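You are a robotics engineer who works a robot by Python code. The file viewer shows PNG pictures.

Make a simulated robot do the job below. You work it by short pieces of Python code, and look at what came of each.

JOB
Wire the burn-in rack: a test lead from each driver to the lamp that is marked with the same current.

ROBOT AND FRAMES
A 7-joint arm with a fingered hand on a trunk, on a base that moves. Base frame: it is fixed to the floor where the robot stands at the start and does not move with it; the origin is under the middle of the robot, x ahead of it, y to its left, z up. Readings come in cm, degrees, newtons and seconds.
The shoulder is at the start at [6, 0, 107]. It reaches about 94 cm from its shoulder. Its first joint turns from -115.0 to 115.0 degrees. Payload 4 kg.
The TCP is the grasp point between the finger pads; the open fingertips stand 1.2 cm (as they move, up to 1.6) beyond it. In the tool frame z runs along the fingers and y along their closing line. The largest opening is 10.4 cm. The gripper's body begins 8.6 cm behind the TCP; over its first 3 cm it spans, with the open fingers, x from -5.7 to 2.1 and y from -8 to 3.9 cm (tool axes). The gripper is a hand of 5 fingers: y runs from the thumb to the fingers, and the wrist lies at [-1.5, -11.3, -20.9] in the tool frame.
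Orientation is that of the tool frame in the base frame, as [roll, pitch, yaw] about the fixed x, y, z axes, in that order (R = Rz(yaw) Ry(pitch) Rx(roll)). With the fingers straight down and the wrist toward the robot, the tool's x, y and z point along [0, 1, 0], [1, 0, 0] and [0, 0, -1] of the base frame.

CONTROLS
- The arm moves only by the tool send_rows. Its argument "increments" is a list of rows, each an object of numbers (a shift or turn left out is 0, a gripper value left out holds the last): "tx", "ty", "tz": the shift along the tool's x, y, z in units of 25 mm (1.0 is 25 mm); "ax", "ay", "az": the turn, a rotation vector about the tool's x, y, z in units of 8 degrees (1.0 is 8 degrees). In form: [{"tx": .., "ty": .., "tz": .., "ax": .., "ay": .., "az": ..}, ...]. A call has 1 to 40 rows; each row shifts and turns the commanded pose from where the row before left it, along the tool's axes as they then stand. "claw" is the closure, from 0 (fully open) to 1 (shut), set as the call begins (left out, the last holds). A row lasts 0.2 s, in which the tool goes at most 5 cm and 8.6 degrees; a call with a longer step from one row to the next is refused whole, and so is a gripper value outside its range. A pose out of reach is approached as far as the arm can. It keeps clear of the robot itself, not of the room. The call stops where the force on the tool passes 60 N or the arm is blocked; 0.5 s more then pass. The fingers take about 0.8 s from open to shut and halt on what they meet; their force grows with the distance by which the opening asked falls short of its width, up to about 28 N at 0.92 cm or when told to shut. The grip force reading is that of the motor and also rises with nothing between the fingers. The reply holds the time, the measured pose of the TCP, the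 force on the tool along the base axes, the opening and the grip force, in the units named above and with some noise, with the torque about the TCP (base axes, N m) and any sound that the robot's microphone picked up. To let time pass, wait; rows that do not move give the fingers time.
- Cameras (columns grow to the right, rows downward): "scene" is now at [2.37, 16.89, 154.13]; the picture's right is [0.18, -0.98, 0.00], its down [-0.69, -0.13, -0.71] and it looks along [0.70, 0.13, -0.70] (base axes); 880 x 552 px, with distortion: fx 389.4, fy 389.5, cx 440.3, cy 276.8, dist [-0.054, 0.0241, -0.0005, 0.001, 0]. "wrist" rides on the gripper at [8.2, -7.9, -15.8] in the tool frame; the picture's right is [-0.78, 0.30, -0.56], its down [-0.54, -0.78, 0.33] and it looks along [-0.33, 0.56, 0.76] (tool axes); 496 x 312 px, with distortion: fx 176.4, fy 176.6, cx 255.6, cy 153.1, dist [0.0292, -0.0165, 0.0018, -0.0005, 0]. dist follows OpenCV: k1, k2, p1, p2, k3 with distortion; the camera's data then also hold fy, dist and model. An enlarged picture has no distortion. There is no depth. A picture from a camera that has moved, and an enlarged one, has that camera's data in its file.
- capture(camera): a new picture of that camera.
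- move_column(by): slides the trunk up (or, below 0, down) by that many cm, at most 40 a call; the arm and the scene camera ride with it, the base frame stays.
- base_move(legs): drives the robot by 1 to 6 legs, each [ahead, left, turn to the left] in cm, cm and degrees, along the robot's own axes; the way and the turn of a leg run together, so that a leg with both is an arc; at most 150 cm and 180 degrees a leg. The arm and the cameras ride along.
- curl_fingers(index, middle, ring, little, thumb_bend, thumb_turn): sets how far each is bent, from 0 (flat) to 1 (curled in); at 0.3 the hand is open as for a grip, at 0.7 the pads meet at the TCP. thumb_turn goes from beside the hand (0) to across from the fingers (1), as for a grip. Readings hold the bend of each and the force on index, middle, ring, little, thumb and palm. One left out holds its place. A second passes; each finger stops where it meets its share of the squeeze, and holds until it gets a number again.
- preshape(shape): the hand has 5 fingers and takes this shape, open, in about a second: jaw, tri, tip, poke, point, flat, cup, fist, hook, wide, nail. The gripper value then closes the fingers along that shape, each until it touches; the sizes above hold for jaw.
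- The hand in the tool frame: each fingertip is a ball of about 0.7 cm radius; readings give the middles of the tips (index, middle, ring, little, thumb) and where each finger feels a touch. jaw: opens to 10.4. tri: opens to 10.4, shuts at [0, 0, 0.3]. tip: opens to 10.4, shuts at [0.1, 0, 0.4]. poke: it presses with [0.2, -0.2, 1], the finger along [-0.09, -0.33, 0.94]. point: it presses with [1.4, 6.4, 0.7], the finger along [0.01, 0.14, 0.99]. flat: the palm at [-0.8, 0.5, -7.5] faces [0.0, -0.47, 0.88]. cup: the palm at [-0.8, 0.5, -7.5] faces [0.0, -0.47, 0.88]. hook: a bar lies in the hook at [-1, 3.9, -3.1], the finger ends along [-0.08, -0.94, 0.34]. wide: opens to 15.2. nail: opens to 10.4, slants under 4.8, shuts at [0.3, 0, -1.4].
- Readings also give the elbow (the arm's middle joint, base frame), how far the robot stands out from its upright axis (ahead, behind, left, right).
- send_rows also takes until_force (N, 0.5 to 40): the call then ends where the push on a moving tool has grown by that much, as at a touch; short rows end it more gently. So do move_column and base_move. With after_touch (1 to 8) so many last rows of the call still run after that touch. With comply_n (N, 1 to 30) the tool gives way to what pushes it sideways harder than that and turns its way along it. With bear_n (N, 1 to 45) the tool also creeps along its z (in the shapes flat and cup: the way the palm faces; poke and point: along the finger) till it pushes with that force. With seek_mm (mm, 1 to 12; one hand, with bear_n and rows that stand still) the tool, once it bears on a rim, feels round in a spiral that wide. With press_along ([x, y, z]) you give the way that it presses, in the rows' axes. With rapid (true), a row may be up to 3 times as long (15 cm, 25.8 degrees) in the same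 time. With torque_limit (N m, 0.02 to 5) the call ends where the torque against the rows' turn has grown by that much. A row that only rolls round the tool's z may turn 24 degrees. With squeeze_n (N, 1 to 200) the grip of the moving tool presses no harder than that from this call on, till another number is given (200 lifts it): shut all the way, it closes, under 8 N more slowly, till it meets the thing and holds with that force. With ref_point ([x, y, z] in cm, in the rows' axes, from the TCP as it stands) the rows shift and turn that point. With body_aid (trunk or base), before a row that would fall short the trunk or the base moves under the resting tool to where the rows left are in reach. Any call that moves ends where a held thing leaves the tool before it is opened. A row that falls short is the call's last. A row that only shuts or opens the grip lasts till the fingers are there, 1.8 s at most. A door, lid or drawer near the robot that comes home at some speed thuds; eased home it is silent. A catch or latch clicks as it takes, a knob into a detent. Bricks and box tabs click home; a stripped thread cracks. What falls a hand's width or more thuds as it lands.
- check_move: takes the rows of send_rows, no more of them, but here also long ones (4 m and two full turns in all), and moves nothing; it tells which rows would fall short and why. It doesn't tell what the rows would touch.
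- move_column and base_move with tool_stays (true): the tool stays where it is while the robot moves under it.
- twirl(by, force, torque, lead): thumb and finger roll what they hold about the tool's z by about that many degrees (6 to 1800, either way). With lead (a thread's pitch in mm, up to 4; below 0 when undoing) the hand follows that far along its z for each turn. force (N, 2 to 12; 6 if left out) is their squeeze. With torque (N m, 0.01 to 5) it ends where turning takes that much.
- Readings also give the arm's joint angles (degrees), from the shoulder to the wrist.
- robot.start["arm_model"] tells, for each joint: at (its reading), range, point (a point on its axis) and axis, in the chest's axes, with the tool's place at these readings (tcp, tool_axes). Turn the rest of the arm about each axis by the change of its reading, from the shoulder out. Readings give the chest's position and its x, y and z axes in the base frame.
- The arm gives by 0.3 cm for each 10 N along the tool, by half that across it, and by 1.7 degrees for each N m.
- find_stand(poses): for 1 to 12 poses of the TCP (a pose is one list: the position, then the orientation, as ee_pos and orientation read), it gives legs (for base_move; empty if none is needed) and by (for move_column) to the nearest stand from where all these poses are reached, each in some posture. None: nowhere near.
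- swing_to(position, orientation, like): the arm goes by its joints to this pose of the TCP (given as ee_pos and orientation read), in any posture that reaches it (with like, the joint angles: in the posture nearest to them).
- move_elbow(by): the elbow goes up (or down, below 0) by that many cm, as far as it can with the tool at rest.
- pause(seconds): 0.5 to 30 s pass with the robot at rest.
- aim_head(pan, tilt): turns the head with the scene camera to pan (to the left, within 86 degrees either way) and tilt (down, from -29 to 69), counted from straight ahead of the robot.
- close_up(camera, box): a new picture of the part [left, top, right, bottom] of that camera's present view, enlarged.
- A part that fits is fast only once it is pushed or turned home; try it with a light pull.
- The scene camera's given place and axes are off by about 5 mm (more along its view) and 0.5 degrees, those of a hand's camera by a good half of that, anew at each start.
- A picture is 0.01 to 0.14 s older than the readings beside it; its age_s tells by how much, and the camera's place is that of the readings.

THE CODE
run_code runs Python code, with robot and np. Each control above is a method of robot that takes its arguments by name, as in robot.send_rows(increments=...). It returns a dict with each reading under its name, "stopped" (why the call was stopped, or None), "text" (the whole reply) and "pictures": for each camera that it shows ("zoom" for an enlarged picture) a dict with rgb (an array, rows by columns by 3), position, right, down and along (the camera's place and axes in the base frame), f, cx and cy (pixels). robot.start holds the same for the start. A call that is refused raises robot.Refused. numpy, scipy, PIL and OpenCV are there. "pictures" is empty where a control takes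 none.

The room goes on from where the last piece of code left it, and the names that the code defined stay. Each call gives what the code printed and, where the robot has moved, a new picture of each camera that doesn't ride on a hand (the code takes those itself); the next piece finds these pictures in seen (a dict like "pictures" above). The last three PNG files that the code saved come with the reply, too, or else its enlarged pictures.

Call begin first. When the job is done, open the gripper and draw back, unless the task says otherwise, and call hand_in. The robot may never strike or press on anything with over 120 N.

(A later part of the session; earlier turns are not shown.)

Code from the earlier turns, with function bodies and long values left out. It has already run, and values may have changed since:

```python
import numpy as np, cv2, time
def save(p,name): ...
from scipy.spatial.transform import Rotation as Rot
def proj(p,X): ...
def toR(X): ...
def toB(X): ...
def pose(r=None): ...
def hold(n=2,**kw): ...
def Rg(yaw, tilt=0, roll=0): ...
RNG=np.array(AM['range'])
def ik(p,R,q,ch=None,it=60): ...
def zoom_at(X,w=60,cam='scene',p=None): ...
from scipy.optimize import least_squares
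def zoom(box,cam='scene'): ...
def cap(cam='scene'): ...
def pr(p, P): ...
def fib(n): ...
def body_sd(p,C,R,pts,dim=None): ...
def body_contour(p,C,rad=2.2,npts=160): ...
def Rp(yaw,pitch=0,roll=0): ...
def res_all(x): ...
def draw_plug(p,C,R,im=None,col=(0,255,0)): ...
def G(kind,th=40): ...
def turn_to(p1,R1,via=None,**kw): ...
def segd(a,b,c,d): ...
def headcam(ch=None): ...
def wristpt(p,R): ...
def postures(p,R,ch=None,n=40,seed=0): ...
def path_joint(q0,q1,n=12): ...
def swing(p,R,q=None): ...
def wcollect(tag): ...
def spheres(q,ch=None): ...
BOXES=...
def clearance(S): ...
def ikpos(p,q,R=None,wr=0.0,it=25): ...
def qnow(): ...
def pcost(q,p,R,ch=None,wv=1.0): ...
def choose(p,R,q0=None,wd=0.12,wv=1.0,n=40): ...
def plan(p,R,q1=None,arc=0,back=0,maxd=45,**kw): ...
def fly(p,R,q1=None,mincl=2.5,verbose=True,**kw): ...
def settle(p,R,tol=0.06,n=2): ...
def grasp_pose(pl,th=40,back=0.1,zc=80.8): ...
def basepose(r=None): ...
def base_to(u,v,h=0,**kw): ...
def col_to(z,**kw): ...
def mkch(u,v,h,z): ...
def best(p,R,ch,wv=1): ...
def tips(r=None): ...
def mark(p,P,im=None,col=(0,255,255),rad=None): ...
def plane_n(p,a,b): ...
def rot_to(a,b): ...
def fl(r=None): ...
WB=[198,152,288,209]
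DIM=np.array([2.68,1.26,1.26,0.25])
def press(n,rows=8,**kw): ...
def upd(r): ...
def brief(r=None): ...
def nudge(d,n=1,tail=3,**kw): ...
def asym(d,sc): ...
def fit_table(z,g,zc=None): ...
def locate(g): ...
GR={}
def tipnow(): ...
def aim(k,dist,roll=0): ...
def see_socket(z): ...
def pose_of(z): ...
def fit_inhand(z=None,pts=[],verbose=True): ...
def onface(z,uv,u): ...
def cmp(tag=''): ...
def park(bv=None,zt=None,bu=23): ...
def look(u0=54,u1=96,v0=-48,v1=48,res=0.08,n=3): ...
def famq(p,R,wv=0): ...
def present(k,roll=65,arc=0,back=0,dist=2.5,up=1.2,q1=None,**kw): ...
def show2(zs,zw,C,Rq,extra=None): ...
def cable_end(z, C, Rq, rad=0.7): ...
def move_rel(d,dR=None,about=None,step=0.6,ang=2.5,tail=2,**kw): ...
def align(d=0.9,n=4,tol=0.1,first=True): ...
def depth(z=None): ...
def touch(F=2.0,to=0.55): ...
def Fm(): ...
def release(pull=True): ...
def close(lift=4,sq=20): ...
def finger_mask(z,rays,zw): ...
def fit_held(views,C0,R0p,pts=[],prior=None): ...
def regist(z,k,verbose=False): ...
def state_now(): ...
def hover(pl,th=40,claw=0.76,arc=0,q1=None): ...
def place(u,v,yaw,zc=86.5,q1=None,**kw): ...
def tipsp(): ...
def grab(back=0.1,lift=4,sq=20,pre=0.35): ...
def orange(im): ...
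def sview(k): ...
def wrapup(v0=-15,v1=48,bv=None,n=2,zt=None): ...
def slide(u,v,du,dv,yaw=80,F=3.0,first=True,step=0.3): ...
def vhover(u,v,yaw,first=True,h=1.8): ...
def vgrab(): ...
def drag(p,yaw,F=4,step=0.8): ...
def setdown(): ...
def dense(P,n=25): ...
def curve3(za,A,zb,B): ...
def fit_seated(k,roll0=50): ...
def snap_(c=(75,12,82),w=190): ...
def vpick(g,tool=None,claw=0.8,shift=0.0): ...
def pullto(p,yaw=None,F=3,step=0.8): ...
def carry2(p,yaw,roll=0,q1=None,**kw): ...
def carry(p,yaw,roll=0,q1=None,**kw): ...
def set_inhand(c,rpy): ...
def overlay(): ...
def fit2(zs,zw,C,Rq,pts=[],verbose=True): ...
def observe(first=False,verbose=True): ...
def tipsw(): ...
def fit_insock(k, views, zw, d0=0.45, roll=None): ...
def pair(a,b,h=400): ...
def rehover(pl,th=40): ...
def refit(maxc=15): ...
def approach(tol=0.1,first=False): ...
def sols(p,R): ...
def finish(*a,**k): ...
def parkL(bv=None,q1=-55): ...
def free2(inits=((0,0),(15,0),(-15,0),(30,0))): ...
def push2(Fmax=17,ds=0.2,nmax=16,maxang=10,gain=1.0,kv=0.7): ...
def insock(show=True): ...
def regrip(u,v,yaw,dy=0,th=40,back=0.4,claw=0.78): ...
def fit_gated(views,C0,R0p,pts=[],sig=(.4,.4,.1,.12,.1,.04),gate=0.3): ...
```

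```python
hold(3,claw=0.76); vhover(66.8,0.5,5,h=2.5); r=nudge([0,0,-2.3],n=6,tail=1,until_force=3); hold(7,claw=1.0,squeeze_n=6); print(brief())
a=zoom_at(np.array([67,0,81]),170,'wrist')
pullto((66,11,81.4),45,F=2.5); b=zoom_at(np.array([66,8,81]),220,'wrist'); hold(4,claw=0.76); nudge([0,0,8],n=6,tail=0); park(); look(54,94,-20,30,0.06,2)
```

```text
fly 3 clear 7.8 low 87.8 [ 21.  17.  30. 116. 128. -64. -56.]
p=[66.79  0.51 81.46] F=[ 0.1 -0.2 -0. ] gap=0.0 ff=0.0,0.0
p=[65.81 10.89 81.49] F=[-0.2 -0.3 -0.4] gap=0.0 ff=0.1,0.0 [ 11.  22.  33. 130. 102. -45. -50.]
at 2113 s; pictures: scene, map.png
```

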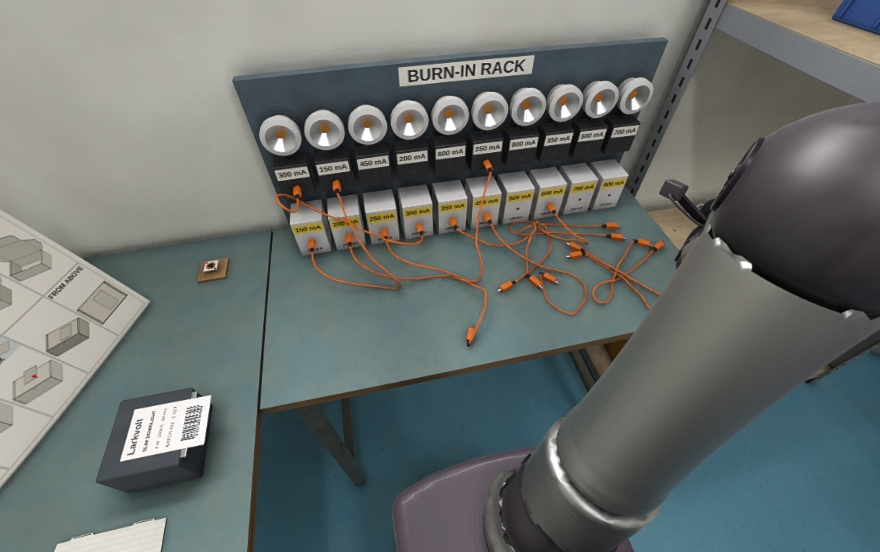

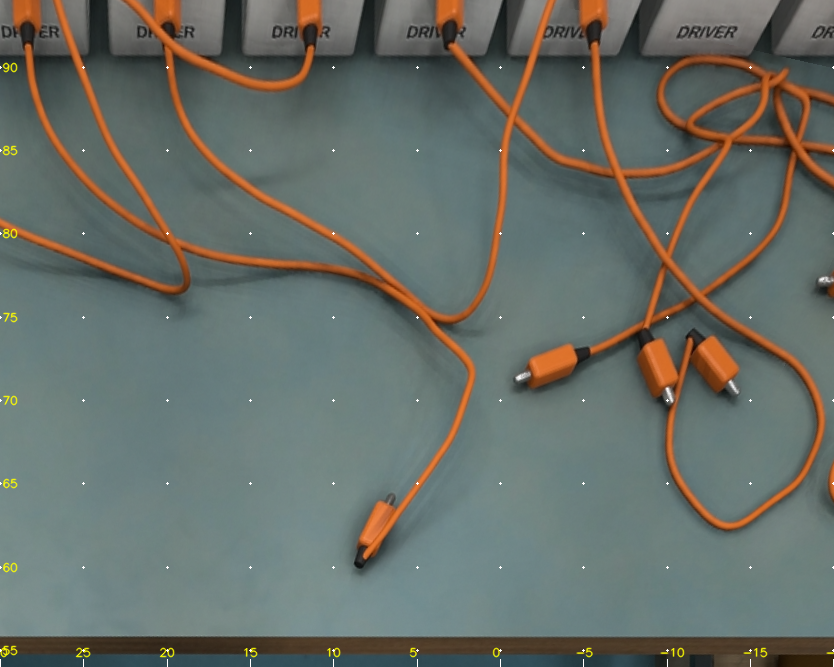

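```python
zs=zoom_at(np.array([63,7,81.]),60)
p=np.array([66,6,88.]); R=Rg(180,0); fly(p,R,famq(p,R)); hold(2)
zw=zoom_at(np.array([62.5,7.3,81]),80,'wrist'); save({'rgb':pair(zs,zw,450)},'w.png'); print(toR(zw['position']))
```

```text
fly 3 clear 6.7 low 86.7 [  -8.   27.  -33.  107. -131.  -77.   42.]
[ 58.77  -1.64 103.42]
at 2119 s; pictures: scene, w.png
```

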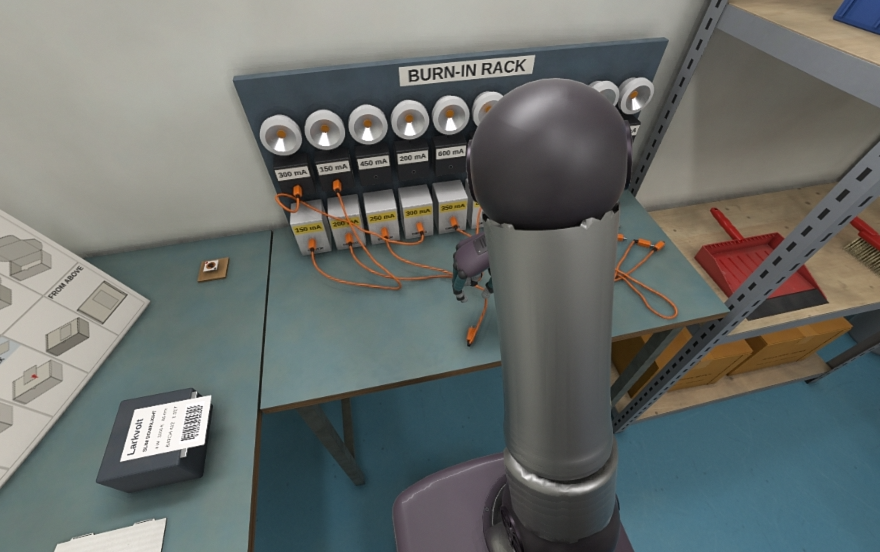

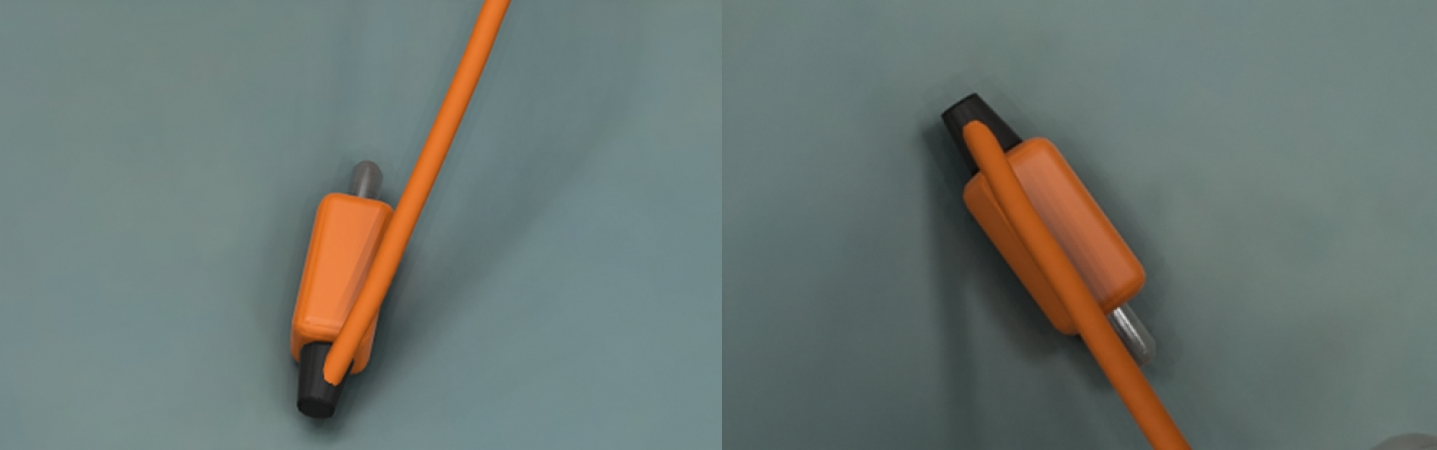

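```python
hold(3,claw=0.74); vhover(66.2,4.4,150,first=False,h=5); r=nudge([0,0,-4.6],n=10,tail=1,until_force=3); hold(7,claw=1.0,squeeze_n=6); print(brief())
ims=[snap_((64,6,84),110)]
pullto((66.5,5.5,88),150,F=2.5); ims.append(snap_((64,6,84),110))
pullto((67,6,94),150,F=2.5); ims.append(snap_((64,6,87),110))
save({'rgb':np.hstack(ims)},'z.png'); save(cap('wrist'),'w.png')
```

```text
p=[66.51  4.47 81.46] F=[ 0.1 -0.1  0.2] gap=0.0 ff=0.0,0.0
p=[66.28  5.46 87.87] F=[ 0.1  0.2 -0.3] gap=0.0 ff=0.0,0.0 [ -10.   20.  -37.  117. -121.  -61.   58.]
p=[67.19  5.93 94.17] F=[-0.1 -0.1 -0. ] gap=0.0 ff=0.1,0.0 [ -14.   13.  -39.  112. -129.  -65.   70.]
at 2135 s; pictures: scene, z.png, w.png
```

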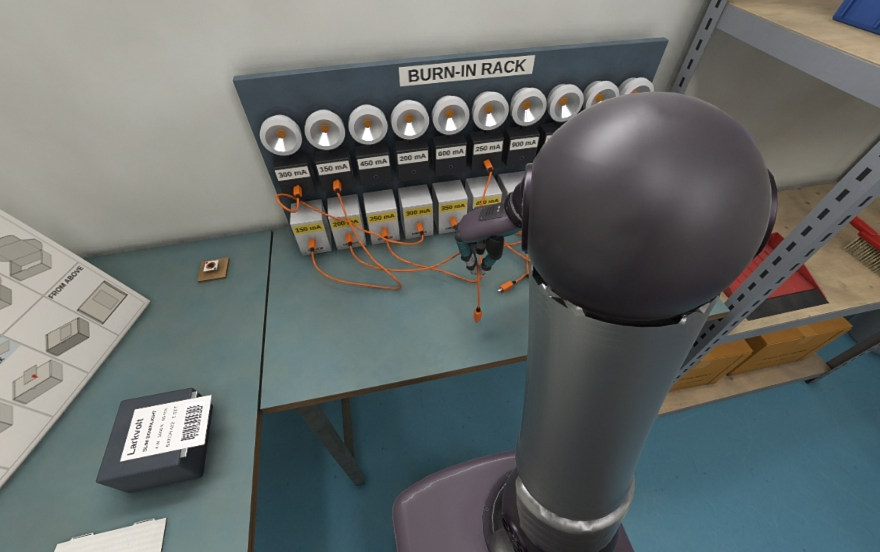

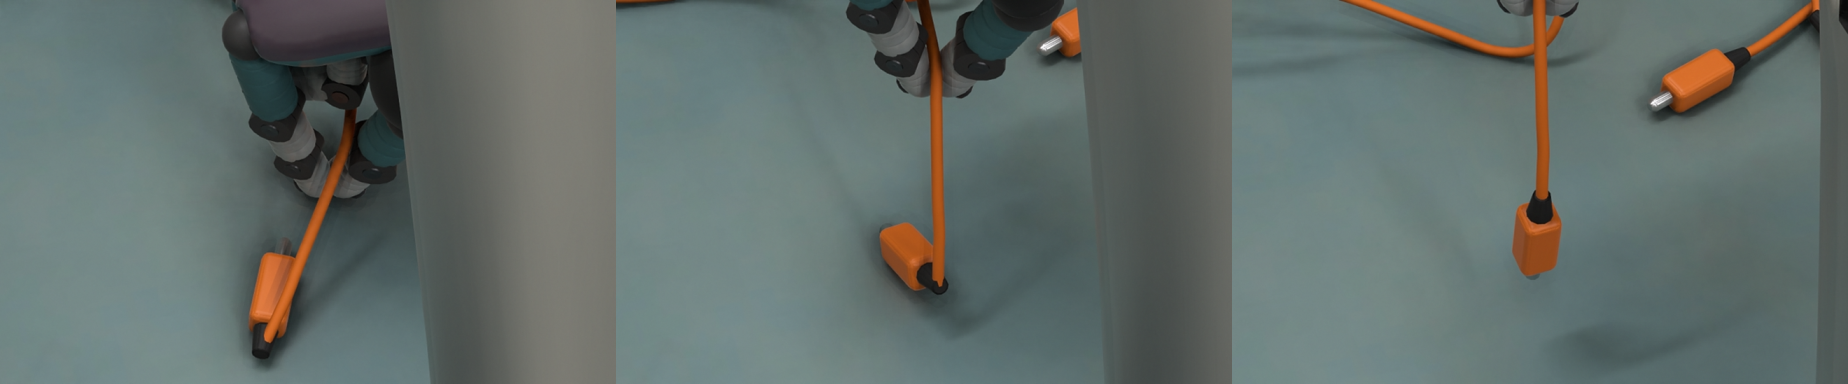

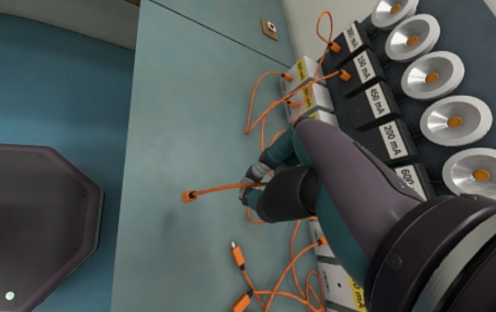

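```python
pullto((70,2,94),155,F=2.5); pullto((70,2,90.5),160,F=2.5); ims=[snap_((65,4,84),120)]
pullto((71,7,86.5),170,F=2.5); ims.append(snap_((65,4,84),120)); pullto((71,11,82),180,F=2.5); ims.append(snap_((65,4,84),120))
hold(4,claw=0.74); nudge([0,0,9],n=6,tail=0); park(); save({'rgb':np.hstack(ims)},'z.png'); look(54,94,-20,30,0.06,2)
```

```text
p=[69.91  2.06 94.08] F=[ 0.   0.4 -0.1] gap=0.0 ff=0.0,0.1 [  -7.   21.  -39.  103. -127.  -74.   63.]
p=[69.93  2.13 90.51] F=[-0.2  0.1 -0.3] gap=0.0 ff=0.0,0.1 [  -4.   26.  -37.  103. -125.  -74.   55.]
p=[70.95  6.87 86.46] F=[-0.3  0.1 -0. ] gap=0.0 ff=0.1,0.0 [  -8.   32.  -32.  102. -124.  -72.   49.]
p=[71.2  11.14 81.79] F=[-0.3  0.2 -0.2] gap=0.0 ff=0.1,0.0 [ -10.   38.  -28.  101. -123.  -70.   43.]
at 2159 s; pictures: scene, z.png, map.png
```

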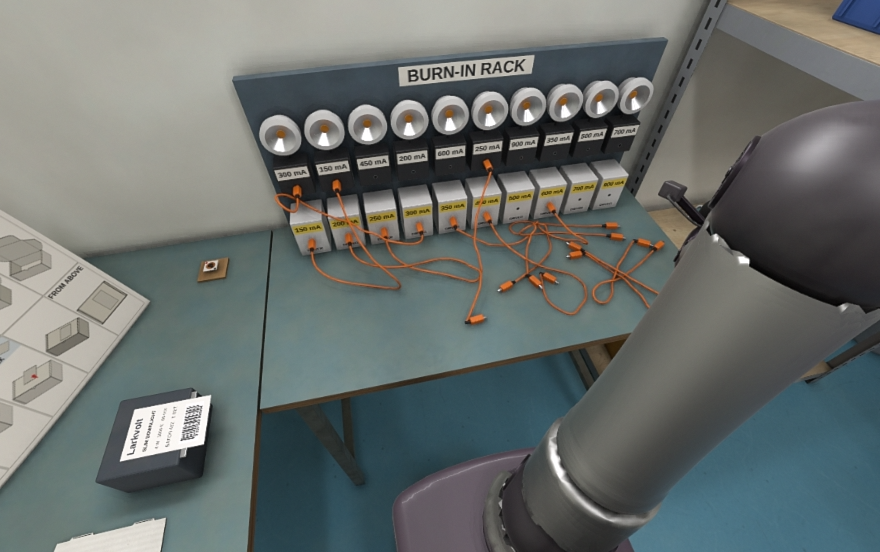

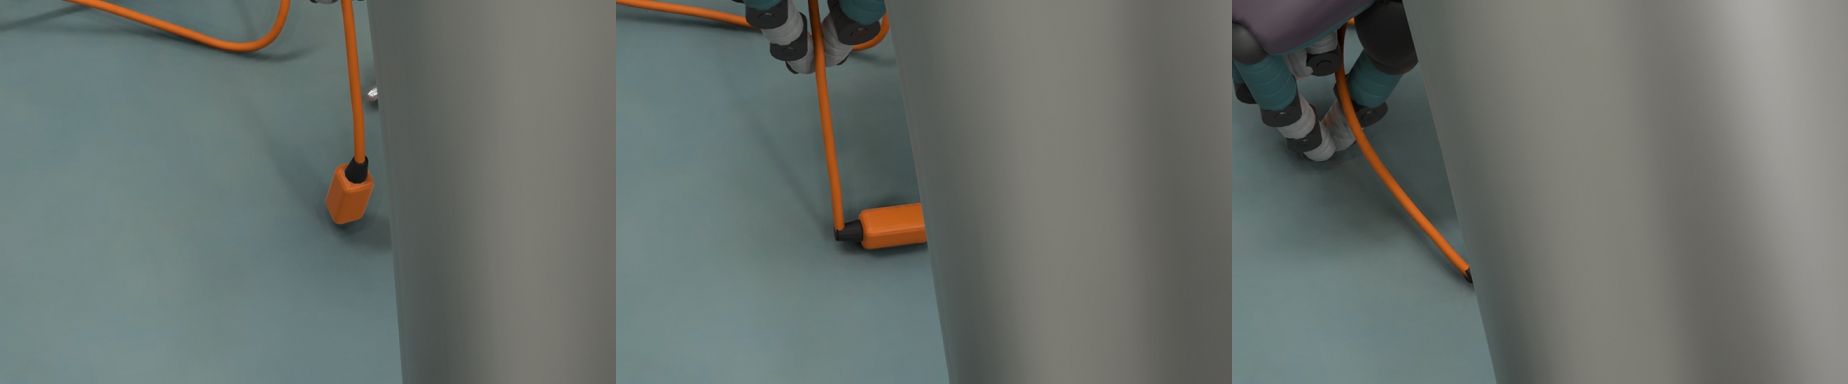

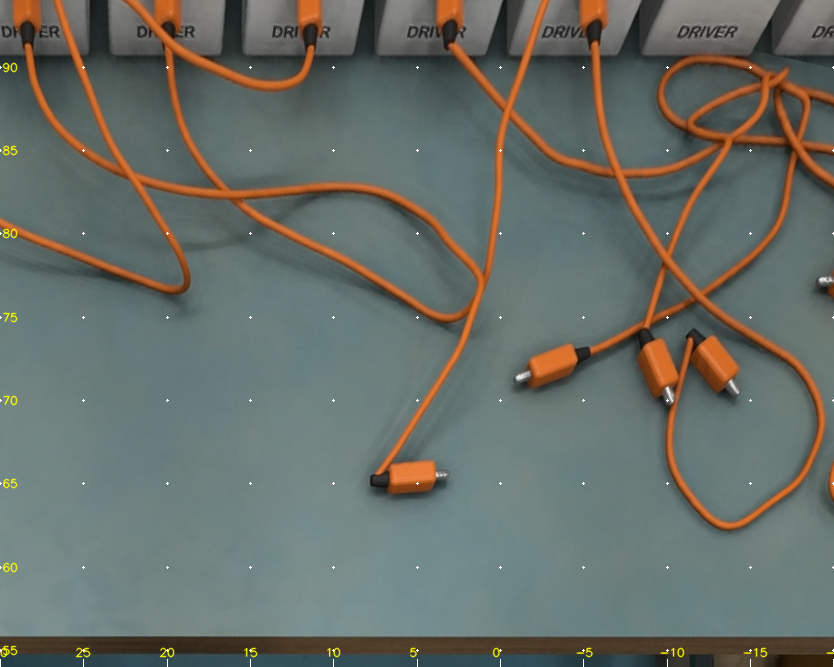

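```python
x=locate((65.3,5.3,-88)); hover(x,37,claw=0.81); grab(back=0.25); refit()
```

```text
locate [ 65.32   5.36 -85.65] 0.93
fly 4 clear 8.9 low 88.9 [   3.   38.   24.   92.  150. -103.   39.]
wrist fit [ 65.68   5.18 -84.97] 0.62 d [ 0.35 -0.17  0.69] [  2.  46.  23.  94. 148. -95.  44.]
touch p=[65.39  5.68 81.38] F=[-0.1 -0.6  1.7] gap=2.22 ff=0.1,0.1
pre p=[65.26  5.72 81.29] F=[-0.2  0.1  3. ] gap=2.37 ff=0.0,0.1 [ 0.29 -1.79 -0.17  0.    1.82 -0.17]
closed p=[65.51  5.6  81.23] F=[ 0.3 -0.2  2.4] gap=0.01 ff=21.8,22.9
in hand [ 0.42  0.27 -0.6 ] rpy [-5.  0.  8.] cost 7 mid [ 0.29  0.15 -0.28] lag [-0.04  0.07  0.18]
[ 0.34 -0.93 -0.28  0.25  1.24 -0.28]
in hand [ 0.37  0.25 -0.66] rpy [-9.  0. 17.] cost 7 mid [ 0.28  0.12 -0.39] lag [ 0.08 -0.05  0.  ]
lifted p=[65.27  5.65 85.27] F=[ 0.1 -0.1 -0. ] gap=0.0 ff=10.8,10.9 [ 0.49 -0.95 -0.29  0.08  1.19 -0.48]
in hand [ 0.37  0.25 -0.66] rpy [-10.   0.  17.] cost 7 mid [ 0.28  0.12 -0.39] lag [ 0.08 -0.05  0.  ]
at 2180 s; pictures: scene, g.png
```

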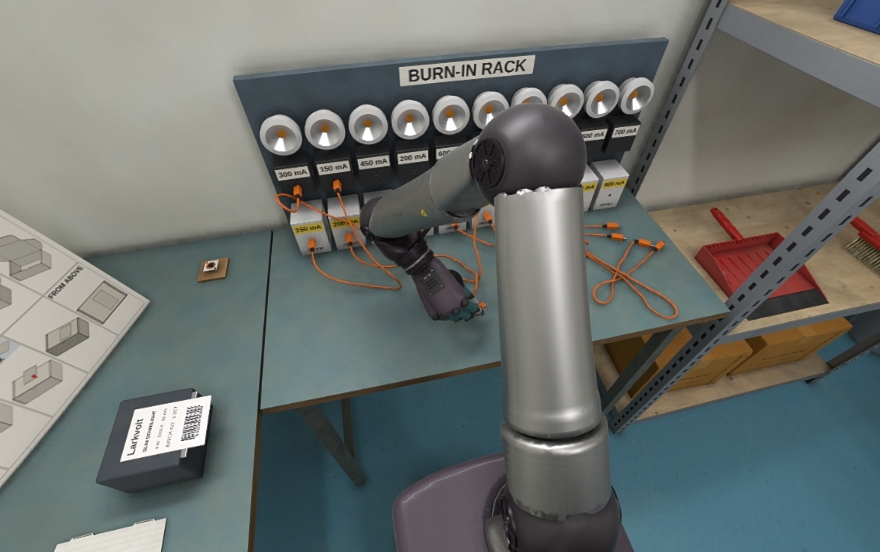

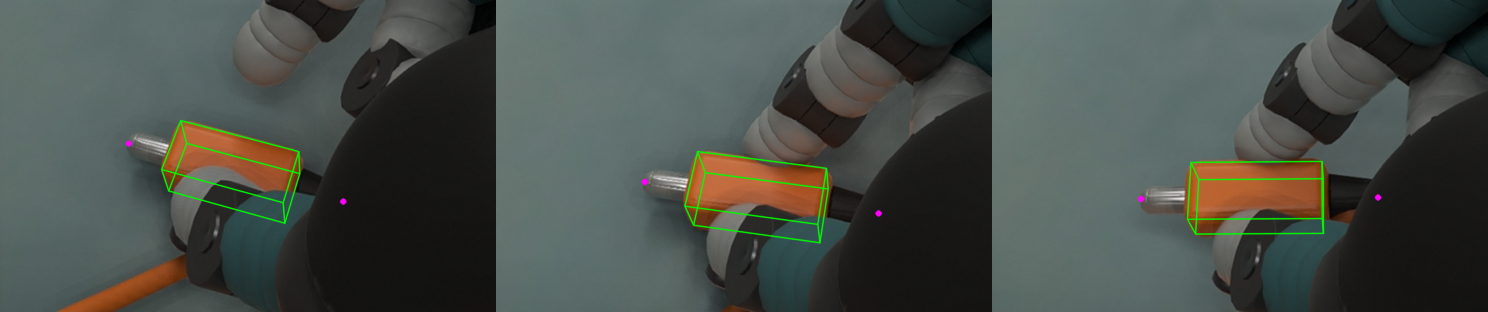

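```python
pullto((68,7,96),-85,F=3,step=1.5); pullto((73,8,103),-60,F=3,step=1.5); carry2((76,8,103),-20,20); carry2((78,6,102),0,50); print(base_to(23,16)); refit(8)
upd(robot.aim_head(pan=-8,tilt=48)); save(zoom_at(np.array([80,12,88.]),260),'z.png')
present(13,62,mincl=2,dist=3.0,up=0.5); print(approach())
```

```text
p=[68.03  6.96 96.04] F=[ 0.1 -0.1 -0.1] gap=0.0 ff=10.9,10.9 [   2.   36.   25.   83.  150. -112.   35.]
p=[ 73.13   7.99 102.93] F=[ 0.3 -0.2 -0. ] gap=0.0 ff=10.9,11.0 [  -0.   31.   30.   80.  134. -113.   12.]
fly 3 clear 14.2 low 101.4 [ 19.   8.  37. 104. 136. -65. -16.]
p=[ 75.99   8.09 102.94] F=[-0.1 -0.5 -0.4] gap=0.0 ff=12.0,11.9
fly 4 clear 14.8 low 99.9 [ 80.  42.  98. 107. 129. -55. -33.]
p=[ 78.07   5.93 102.02] F=[ 0.3  0.2 -0.1] gap=0.0 ff=11.3,11.1
[23.04 15.93  0.25]
in hand [ 0.59  0.28 -0.58] rpy [-7.  0. 12.] cost 8 mid [ 0.48  0.18 -0.26] lag [ 0.2   0.06 -0.12]
fly 1 clear 3.6 low 95.4 [ 56.  58.  84.  80. 129. -69. -29.]
p=[88.43 11.44 97.33] F=[0.5 0.6 0.3] gap=0.0 ff=10.9,11.0
hand [ 0.56 -0.08 -0.86] [-7. 12. 18.] cost 83 [0.3, 0.68] | tip-soc [-2.81  0.32 -0.01] axis [ 0.98  0.19 -0.08]
hand [ 0.28  0.33 -0.73] [-14.  -1.  22.] cost 33 [0.6, 0.62] | tip-soc [-1.5  -0.21  0.75] axis [ 0.97 -0.16  0.17]
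hand [ 0.44  0.19 -0.75] [-13.  -4.  19.] cost 48 [0.2, 0.62] | tip-soc [-0.57 -0.36 -0.17] axis [ 1.   -0.07 -0.04]
hand [ 0.43  0.18 -0.75] [-13.  -3.  19.] cost 31 [0.59, 0.68] | tip-soc [-1.05  0.19  0.02] axis [ 1.    0.01 -0.01]
False
at 2209 s; pictures: scene, z.png, w.png
```

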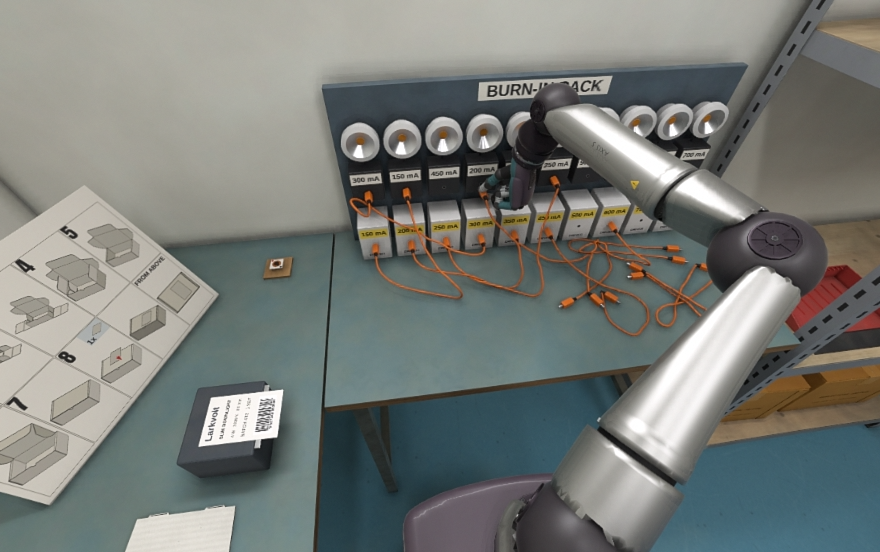

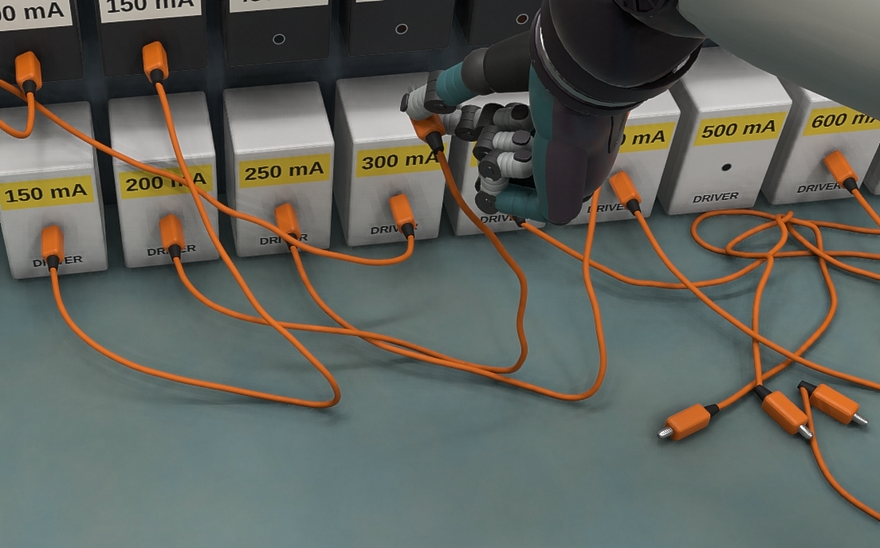

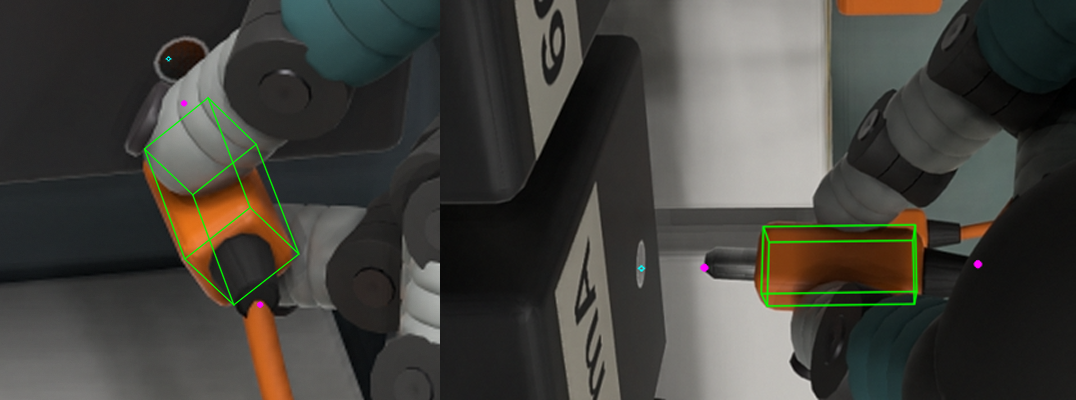

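```python
def fit_gated(views,C0,R0p,pts=[],sig=(.4,.4,.1,.12,.07,.05),gate=0.3):
    cs=[]
    for z in views:
        c=body_contour(z,C0,npts=200)
        if c is not None:
            c=c[finger_mask(z,c,views[-1])]
            if len(c)>10: cs.append((z,c))
    Rpl=pose()[1]@G('n',GR['th']).T; sg=np.r_[sig,0.02]
    un=lambda x:(C0+Rpl@x[:3],Rot.from_rotvec(Rpl@x[3:6]).as_matrix()@R0p)
    def rob(r,s): return np.sign(r)*s*np.sqrt(np.log1p((r/s)**2))
    def f(x,sc,cs):
        C,R=un(x); out=[rob(body_sd(z,C,R,c,DIM*(1+x[6]))/0.03,sc)*0.35 for z,c in cs]
        for z,s,uv in pts:
            X=C+R[:,0]*s*(1+x[6]); d=(toB(X)-z['position'])@z['along']; out.append(rob((pr(z,X)-uv)*d/z['f']/0.07,2))
        return np.concatenate(out+[x/sg*np.array([1,1,2,1,1,1,1])])
    best=None
    for sched in ((4,2,1.2),(1.5,1.2)):
        x=np.zeros(7)
        for sc in sched: s=least_squares(f,x,args=(sc,cs),max_nfev=25,x_scale=sg); x=s.x
        if best is None or s.cost<best.cost: best=s
    x=best.x; C,R=un(x); GR['inl']=[round(float(np.mean(np.abs(body_sd(z,C,R,c,DIM*(1+x[6])))<0.07)),2) for z,c in cs]+[round(float(x[6]),3)]
    return C,R,best.cost
set_inhand([0.45,0.25,-0.62],[-12,0,18]); print(approach())
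```

```text
hand [ 0.41  0.2  -0.72] [-15.  -3.  18.] cost 27 [0.59, 0.71, 0.021] | tip-soc [-1.07  0.15  0.03] axis [ 1.    0.   -0.02]
hand [ 0.4   0.21 -0.7 ] [-12.  -0.  17.] cost 24 [0.57, 0.67, 0.014] | tip-soc [-0.91  0.1  -0.12] axis [ 1.    0.04 -0.06]
hand [ 0.39  0.23 -0.69] [-14.  -2.  17.] cost 36 [0.65, 0.55, 0.018] | tip-soc [-0.83 -0.02  0.02] axis [ 1.   -0.03  0.03]
touch depth 0.02 stopped p=[91.52 11.26 96.77] F=[-0.7  0.1  1. ] gap=0.0 ff=16.3,17.2
True
at 2216 s; pictures: scene, w.png
```

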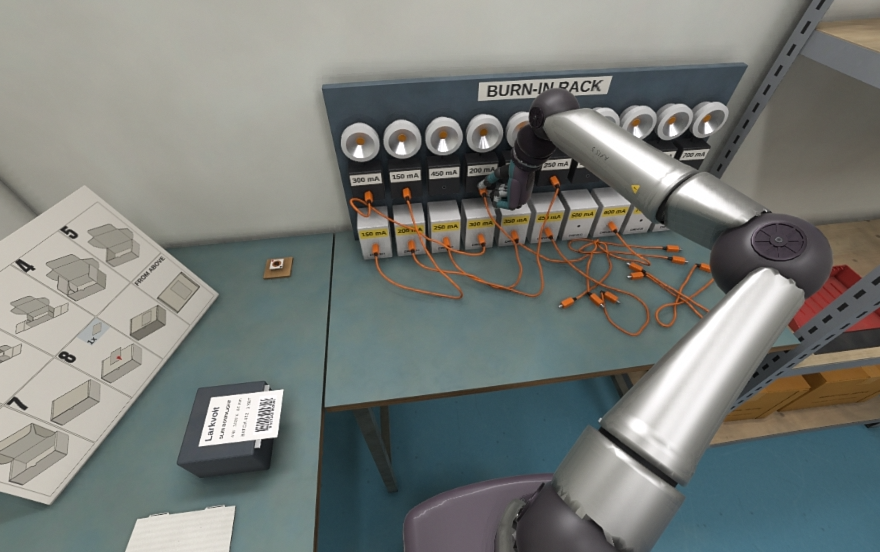

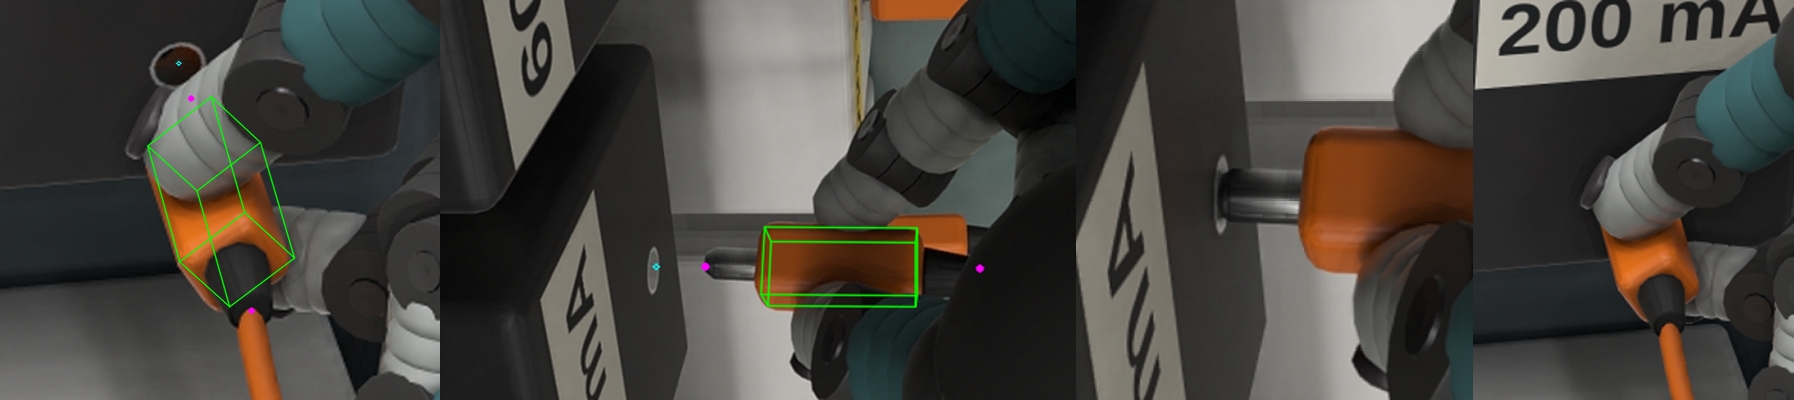

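```python
print(BOXES); S=spheres(qnow()); c=clearance(S); print(np.round(c[:12],1), S[10])
def finish(*a,maxang=10,**k):
    if push2(maxang=maxang):
        nudge([0.2,0,0],n=2,tail=2); print('extra',end=' '); insock(); wrapup(*a,**k); return True
    return False
m=c[6:12].min()
if m>2.0: print(finish(-30,40,5,n=3,maxang=min(10,(m-1.9)*4)))
```

```text
[[  56.   -46.     0.   110.    46.3   80. ]
 [  91.1  -40.    80.   110.    40.    89.9]
 [  94.   -42.    80.   110.    42.   113. ]
 [  97.5  -43.    80.   110.    43.   122. ]
 [ -60.    46.3    0.   110.   130.    80. ]
 [  40.    50.    80.    64.    72.    88. ]
 [  30.    72.    80.   110.   130.   115. ]
 [  55.  -150.     0.   110.   -49.   220. ]
 [ 101.  -150.     0.   130.   150.   250. ]]
[1.3 3.6 2.1 5.5 7.8 7.3 5.  5.5 6.3 7.6 0.4 5.1] [ 90.93  -0.67 113.71   2.8 ]
at 2216 s; pictures: none, as the robot has not moved
```

```python
w=cap('wrist'); s=cap()
im=s['rgb'].copy(); 
z=zoom_at(np.array([92,12,110.]),200); im=z['rgb'].copy(); imw=cv2.resize(w['rgb'],None,fx=1,fy=1)
t=np.linspace(0,2*np.pi,40)
for (u,zc,r,col) in ((94,108.5,3.6,(0,255,0)),):
    for v in (28,20,12,4,-4):
        P=np.c_[np.full(40,u),v+r*np.cos(t),zc+r*np.sin(t)]
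        for uv in pr(z,P): cv2.circle(im,tuple(int(a) for a in uv),1,col,-1)
        for uv in proj(w,toB(P)):
            if np.all(np.abs(uv)<2000): cv2.circle(imw,tuple(int(a) for a in uv),1,col,-1)
save({'rgb':pair(im,imw,500)},'w.png')
```

```text
at 2216 s; pictures: w.png
```

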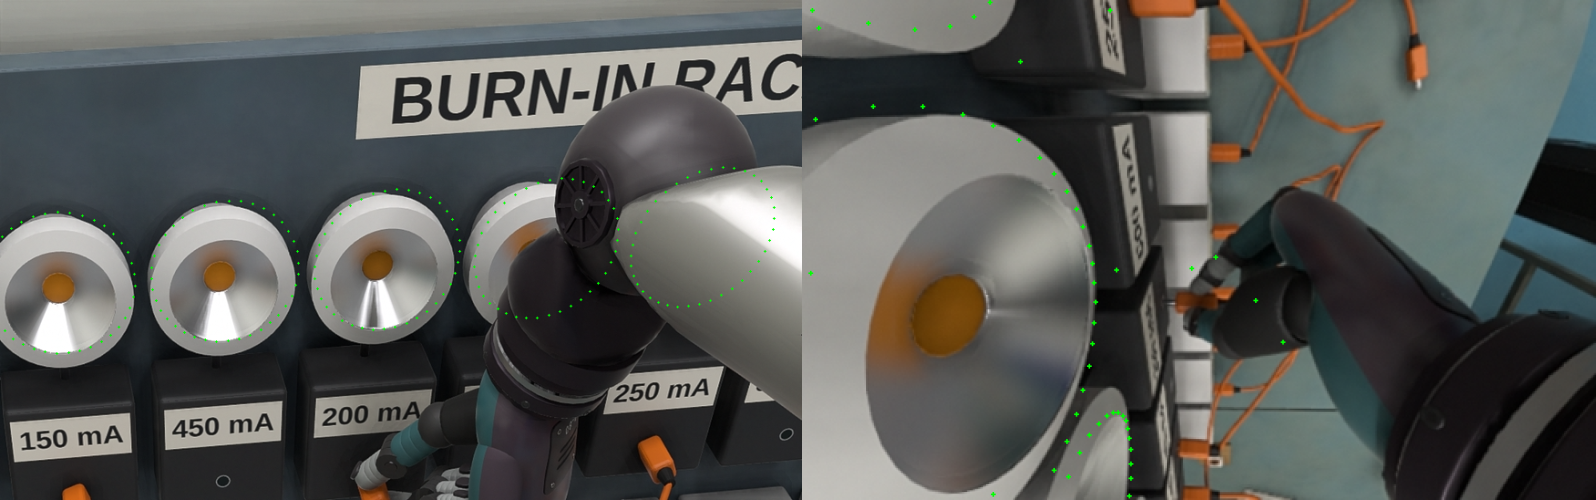

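```python
print(finish(-30,40,3,n=3,maxang=3))
```

```text
s 0.2 th 0 lat 0.00 0.00 | depth 0.18 tilt b 4 n 2 cost 62 | tips [-2.2 -2.1] F [-2.1  0.2  1.3] 
s 0.4 th -2 lat 0.11 -0.00 | depth 0.30 tilt b 0 n 3 cost 50 | tips [-2.3 -2.2] F [-4.4 -0.8  0.8] 
s 0.6 th -2 lat 0.11 -0.00 | depth 0.31 tilt b 7 n 5 cost 51 | tips [-2.1 -2.1] F [-4.1 -0.6  0.7] 
s 0.6 th -0 lat 0.27 0.06 | depth 0.37 tilt b 9 n 1 cost 62 | tips [-2.2 -1.9] F [-4.4 -0.8  0.7] 
s 0.6 th -3 lat 0.44 0.06 | depth 0.45 tilt b 4 n 4 cost 60 | tips [-2.  -1.9] F [-5.9 -0.9  0.2] 
s 0.8 th -2 lat 0.54 0.12 | depth 0.38 tilt b 2 n 3 cost 63 | tips [-1.9 -1.8] F [-8.4 -1.9  0.1] 
s 1.0 th -3 lat 0.60 0.12 | depth 0.50 tilt b 4 n 3 cost 63 | tips [-1.9 -1.8] F [-10.8  -2.2  -1.2] 
s 1.2 th -3 lat 0.69 0.12 | depth 0.45 tilt b 2 n 5 cost 58 | tips [-1.8 -1.7] F [-14.   -3.6  -1.6] 
s 1.4 th -1 lat 0.68 0.17 | depth 0.68 tilt b -7 n 5 cost 47 | tips [-1.6 -1.7] F [-15.4  -3.6  -2.8] 
s 1.4 th 2 lat 0.52 0.23 | depth 0.55 tilt b -1 n 5 cost 53 | tips [-1.6 -1.6] F [-13.4  -3.7  -0.4] 
HEARD 2226.8 snap
s 1.6 th 3 lat 0.52 0.29 | depth 0.87 tilt b -2 n 4 cost 55 | tips [-1.3 -1.3] F [-12.4  -4.    0.2] SNAP
extra depth 0.85 yaw 3 pitch 5 roll -25 cost 61 F [-14.2  -4.4  -0.6]
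pull p=[92.35 11.58 97.12] F=[ 2.1 -2.3 -1.1] gap=0.0 ff=23.6,21.9 depth 1.01
p=[ 89.28   9.73 102.75] F=[-0.8 -0.2  0.2] gap=2.44 ff=0.0,0.1
base [23.2   3.17  0.15]
True
at 2243 s; pictures: scene, p.png, map.png
```

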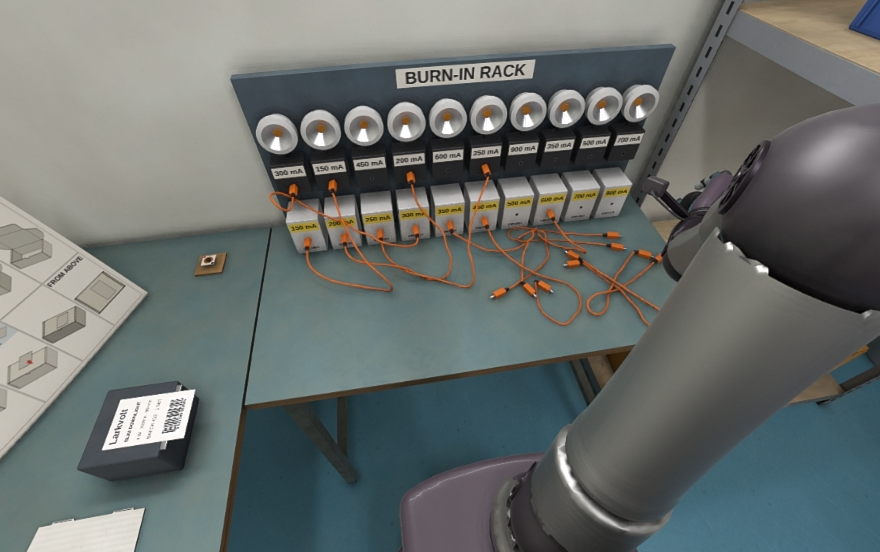

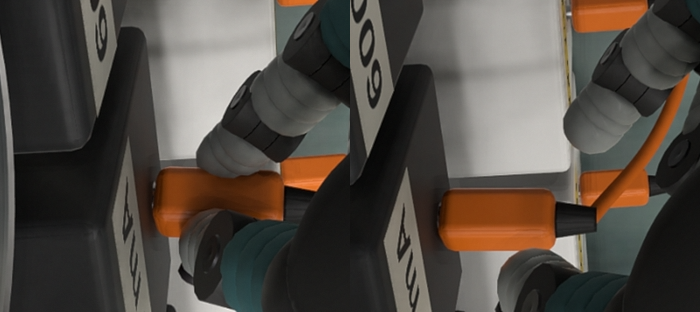

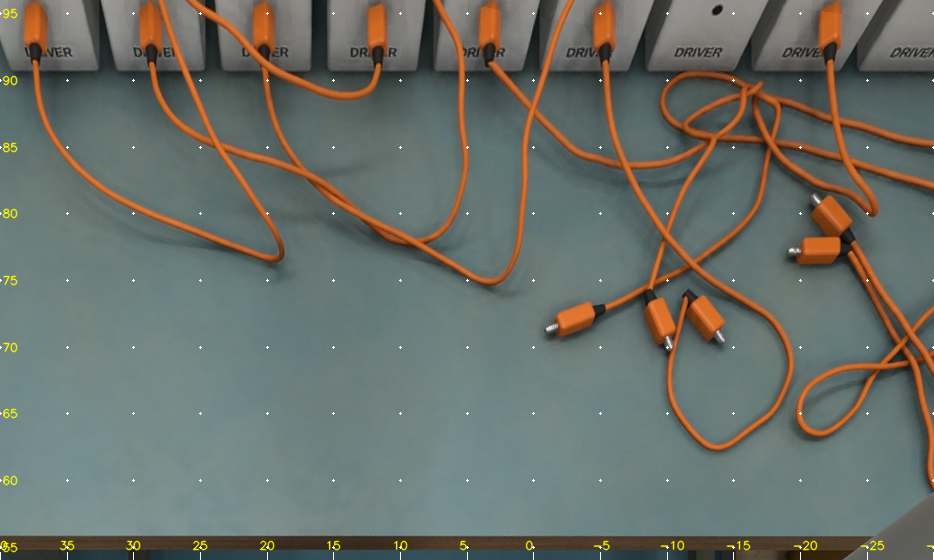

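```python
x=locate((72.1,-12.8,-140))
def track(wps,q0,n=6):
    q=np.array(q0,float); out=[]
    for (pa,ya),(pb,yb) in zip(wps[:-1],wps[1:]):
        for t in np.linspace(0,1,n):
            q,e=ik(np.array(pa)*(1-t)+np.array(pb)*t,Rg(ya+(yb-ya)*t,0),q); out.append((e,np.minimum(q-RNG[:,0],RNG[:,1]-q).min(),abs(q[5])))
        print('   ',np.round(q))
    o=np.array(out); print('  err %.3f margin %.0f minq6 %.0f'%(o[:,0].max(),o[:,1].min(),o[:,2].min()))
for y0 in (45,-135):
    p=np.array([72.1,-12.8,81.2]); q=famq(p,Rg(y0,0)); print(y0,np.round(q))
    track([(p,y0),((72,-10,87),y0+90),((70,8,85),y0+185)],q)
gp,gR=grasp_pose(x,37,0.3,zc=80.95)
for c,q in sols(gp,gR)[:4]: print(round(c),np.round(q))
```

```text
locate [  72.13  -12.83 -141.6 ] 0.96
45 [ 51.  33.  42. 120.  84. -36. -70.]
    [  73.  110.  124.  103.   90.  -92. -171.]
    [  15.  108.  141.   55.  105. -114. -171.]
  err 1.785 margin 1 minq6 9
-135 [ 56.  70.  66.  71. 146. -98.  51.]
    [  47.   61.   73.   87.  112. -113.  -13.]
    [ 44.  59.  86. 123.  81. -88. -60.]
  err 0.000 margin 1 minq6 88
199 [  23.   68.   20.   51.  -15.  114. -122.]
199 [  12.   67.   -7.   51.    3.  113. -133.]
at 2243 s; pictures: 3052_zoom.png
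```

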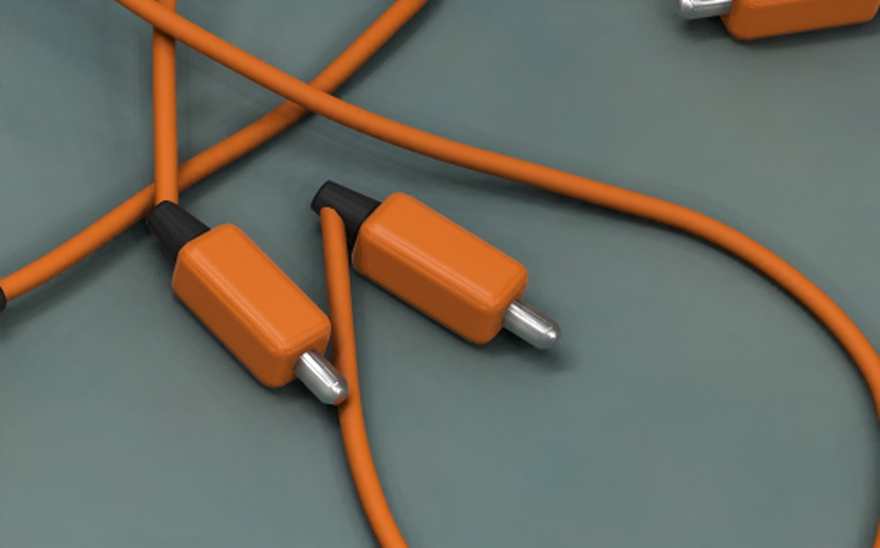

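```python
hold(3,claw=0.82); gp,gR=grasp_pose((72.13-0.15,-12.83-0.12,40),0,0,zc=80.85); GR.update(th=0)
q1,e=ik(gp+[0,0,8],gR,[10,25,-15,115,80,25,-40]); print(np.round(q1),e)
S=sols(gp,gR)
for c,q in S[:8]: print(round(c),np.round(q))
vhover(72.13-0.15,-12.83-0.12,40); z=zoom_at(np.r_[x[:2],80.9],90,'wrist'); xw,qw=fit_table(z,x,80.8); print('wrist',xw,round(qw,2))
if qw>0.45 and np.linalg.norm((xw-x)[:2])<0.7: nudge(np.r_[(xw-x)[:2]/2,0],tail=1)
vgrab(); nudge([0,-0.7,2],n=3,tail=1); print(brief()); save({'rgb':pair(z,zoom(WB,'wrist'))},'w.png')
```

```text
[-40.  30. -66. 116.  21.  19.  17.] 5.170272359078236e-06
0 [ 49.  33.  42. 119.  86. -39. -68.]
0 [  73.   72.   84.  119. -114.   81.  101.]
0 [ 62.  43.  59. 119.  80. -52. -70.]
0 [ 72.  62.  78. 119.  71. -72. -75.]
23 [ 32.  28.  21. 119.  92. -29. -67.]
56 [ 14.  26.   0. 119.  99. -21. -69.]
77 [  73.   92.   96.  119. -126.   99.   91.]
90 [ -5.  28. -22. 119. 111. -13. -77.]
fly 3 clear 7.9 low 87.9 [ 49.  19.  40. 116. 113. -36. -91.]
wrist [  72.08  -12.71 -140.75] 0.56
touch p=[ 72.07 -12.94  81.22] F=[-0.1  0.1  1.4] gap=1.96 ff=1.6,0.1
closed p=[ 72.05 -12.93  81.21] F=[-0.  -0.2  1.4] gap=0.82 ff=19.2,17.9
p=[ 72.05 -13.7   83.21] F=[-0.5  0.2  0. ] gap=0.78 ff=17.7,17.7
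at 2259 s; pictures: scene, w.png
```

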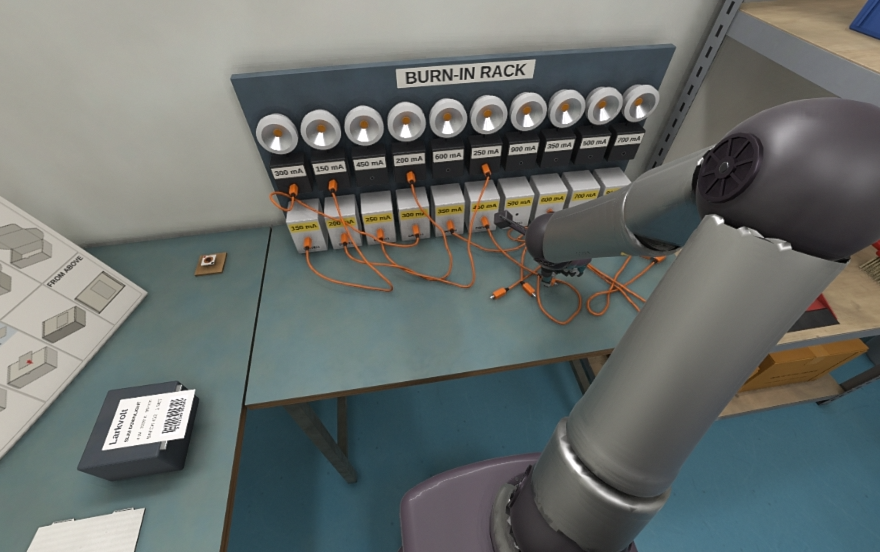

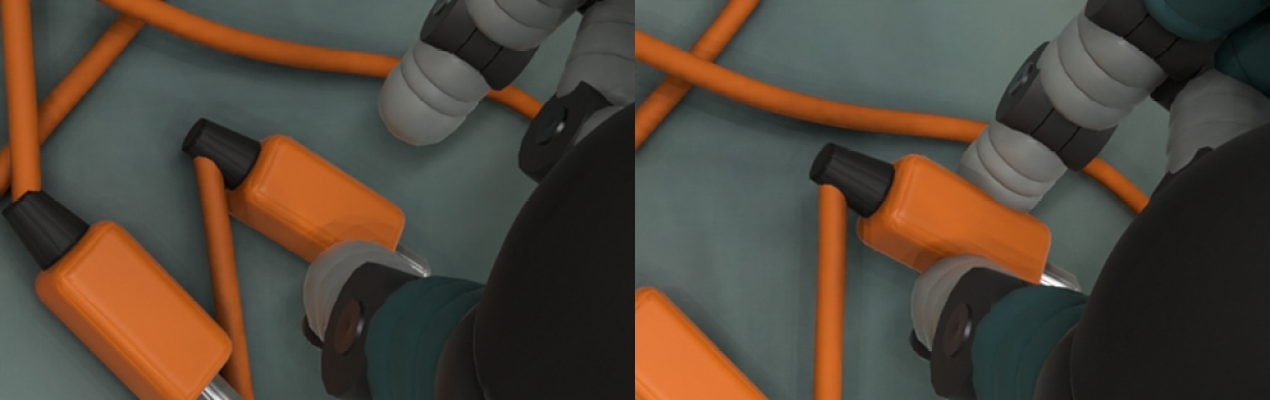

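```python
pullto((70,-15,90),65,F=3,step=1.2); pullto((69,-15,102),85,F=3,step=1.5)
p=np.array([68,-11,113.]); R=Rg(135,0); q,e=ik(p,R,[20,10,-15,95,45,50,-90]); print(np.round(q),e,np.round(qnow()))
fly(p,R,q,maxd=18); print(brief()); ims=[snap_((75,-3,90),260)]
pullto((66,2,115),175,F=3,step=1.5); ims.append(snap_((75,-3,90),260))
save({'rgb':np.hstack(ims)},'z.png')
```

```text
p=[ 69.9  -15.09  90.08] F=[0.2 0.3 0.2] gap=0.79 ff=18.2,18.2 [  76.   18.   56.  120.  129.  -18. -137.]
p=[ 69.04 -14.88 101.93] F=[ 0.2 -0.2 -0.3] gap=0.79 ff=18.2,18.2 [ 104.   47.  106.  108.  125.  -54. -162.]
[ 22.   7. -16.  83.  39.  86. -84.] 3.7532205799696757e-07 [ 104.   47.  106.  108.  125.  -54. -162.]
fly 8 clear 19.2 low 99.2 [ 22.   7. -16.  83.  39.  86. -84.]
p=[ 68.03 -10.97 113.09] F=[-0.2 -0.5  0. ] gap=0.8 ff=17.9,17.8
p=[ 65.79   2.   114.9 ] F=[ 0.1  0.2 -0.2] gap=0.8 ff=17.8,17.8 [  17.    7.   -2.   80.   37.  101. -100.]
at 2289 s; pictures: scene, z.png
```

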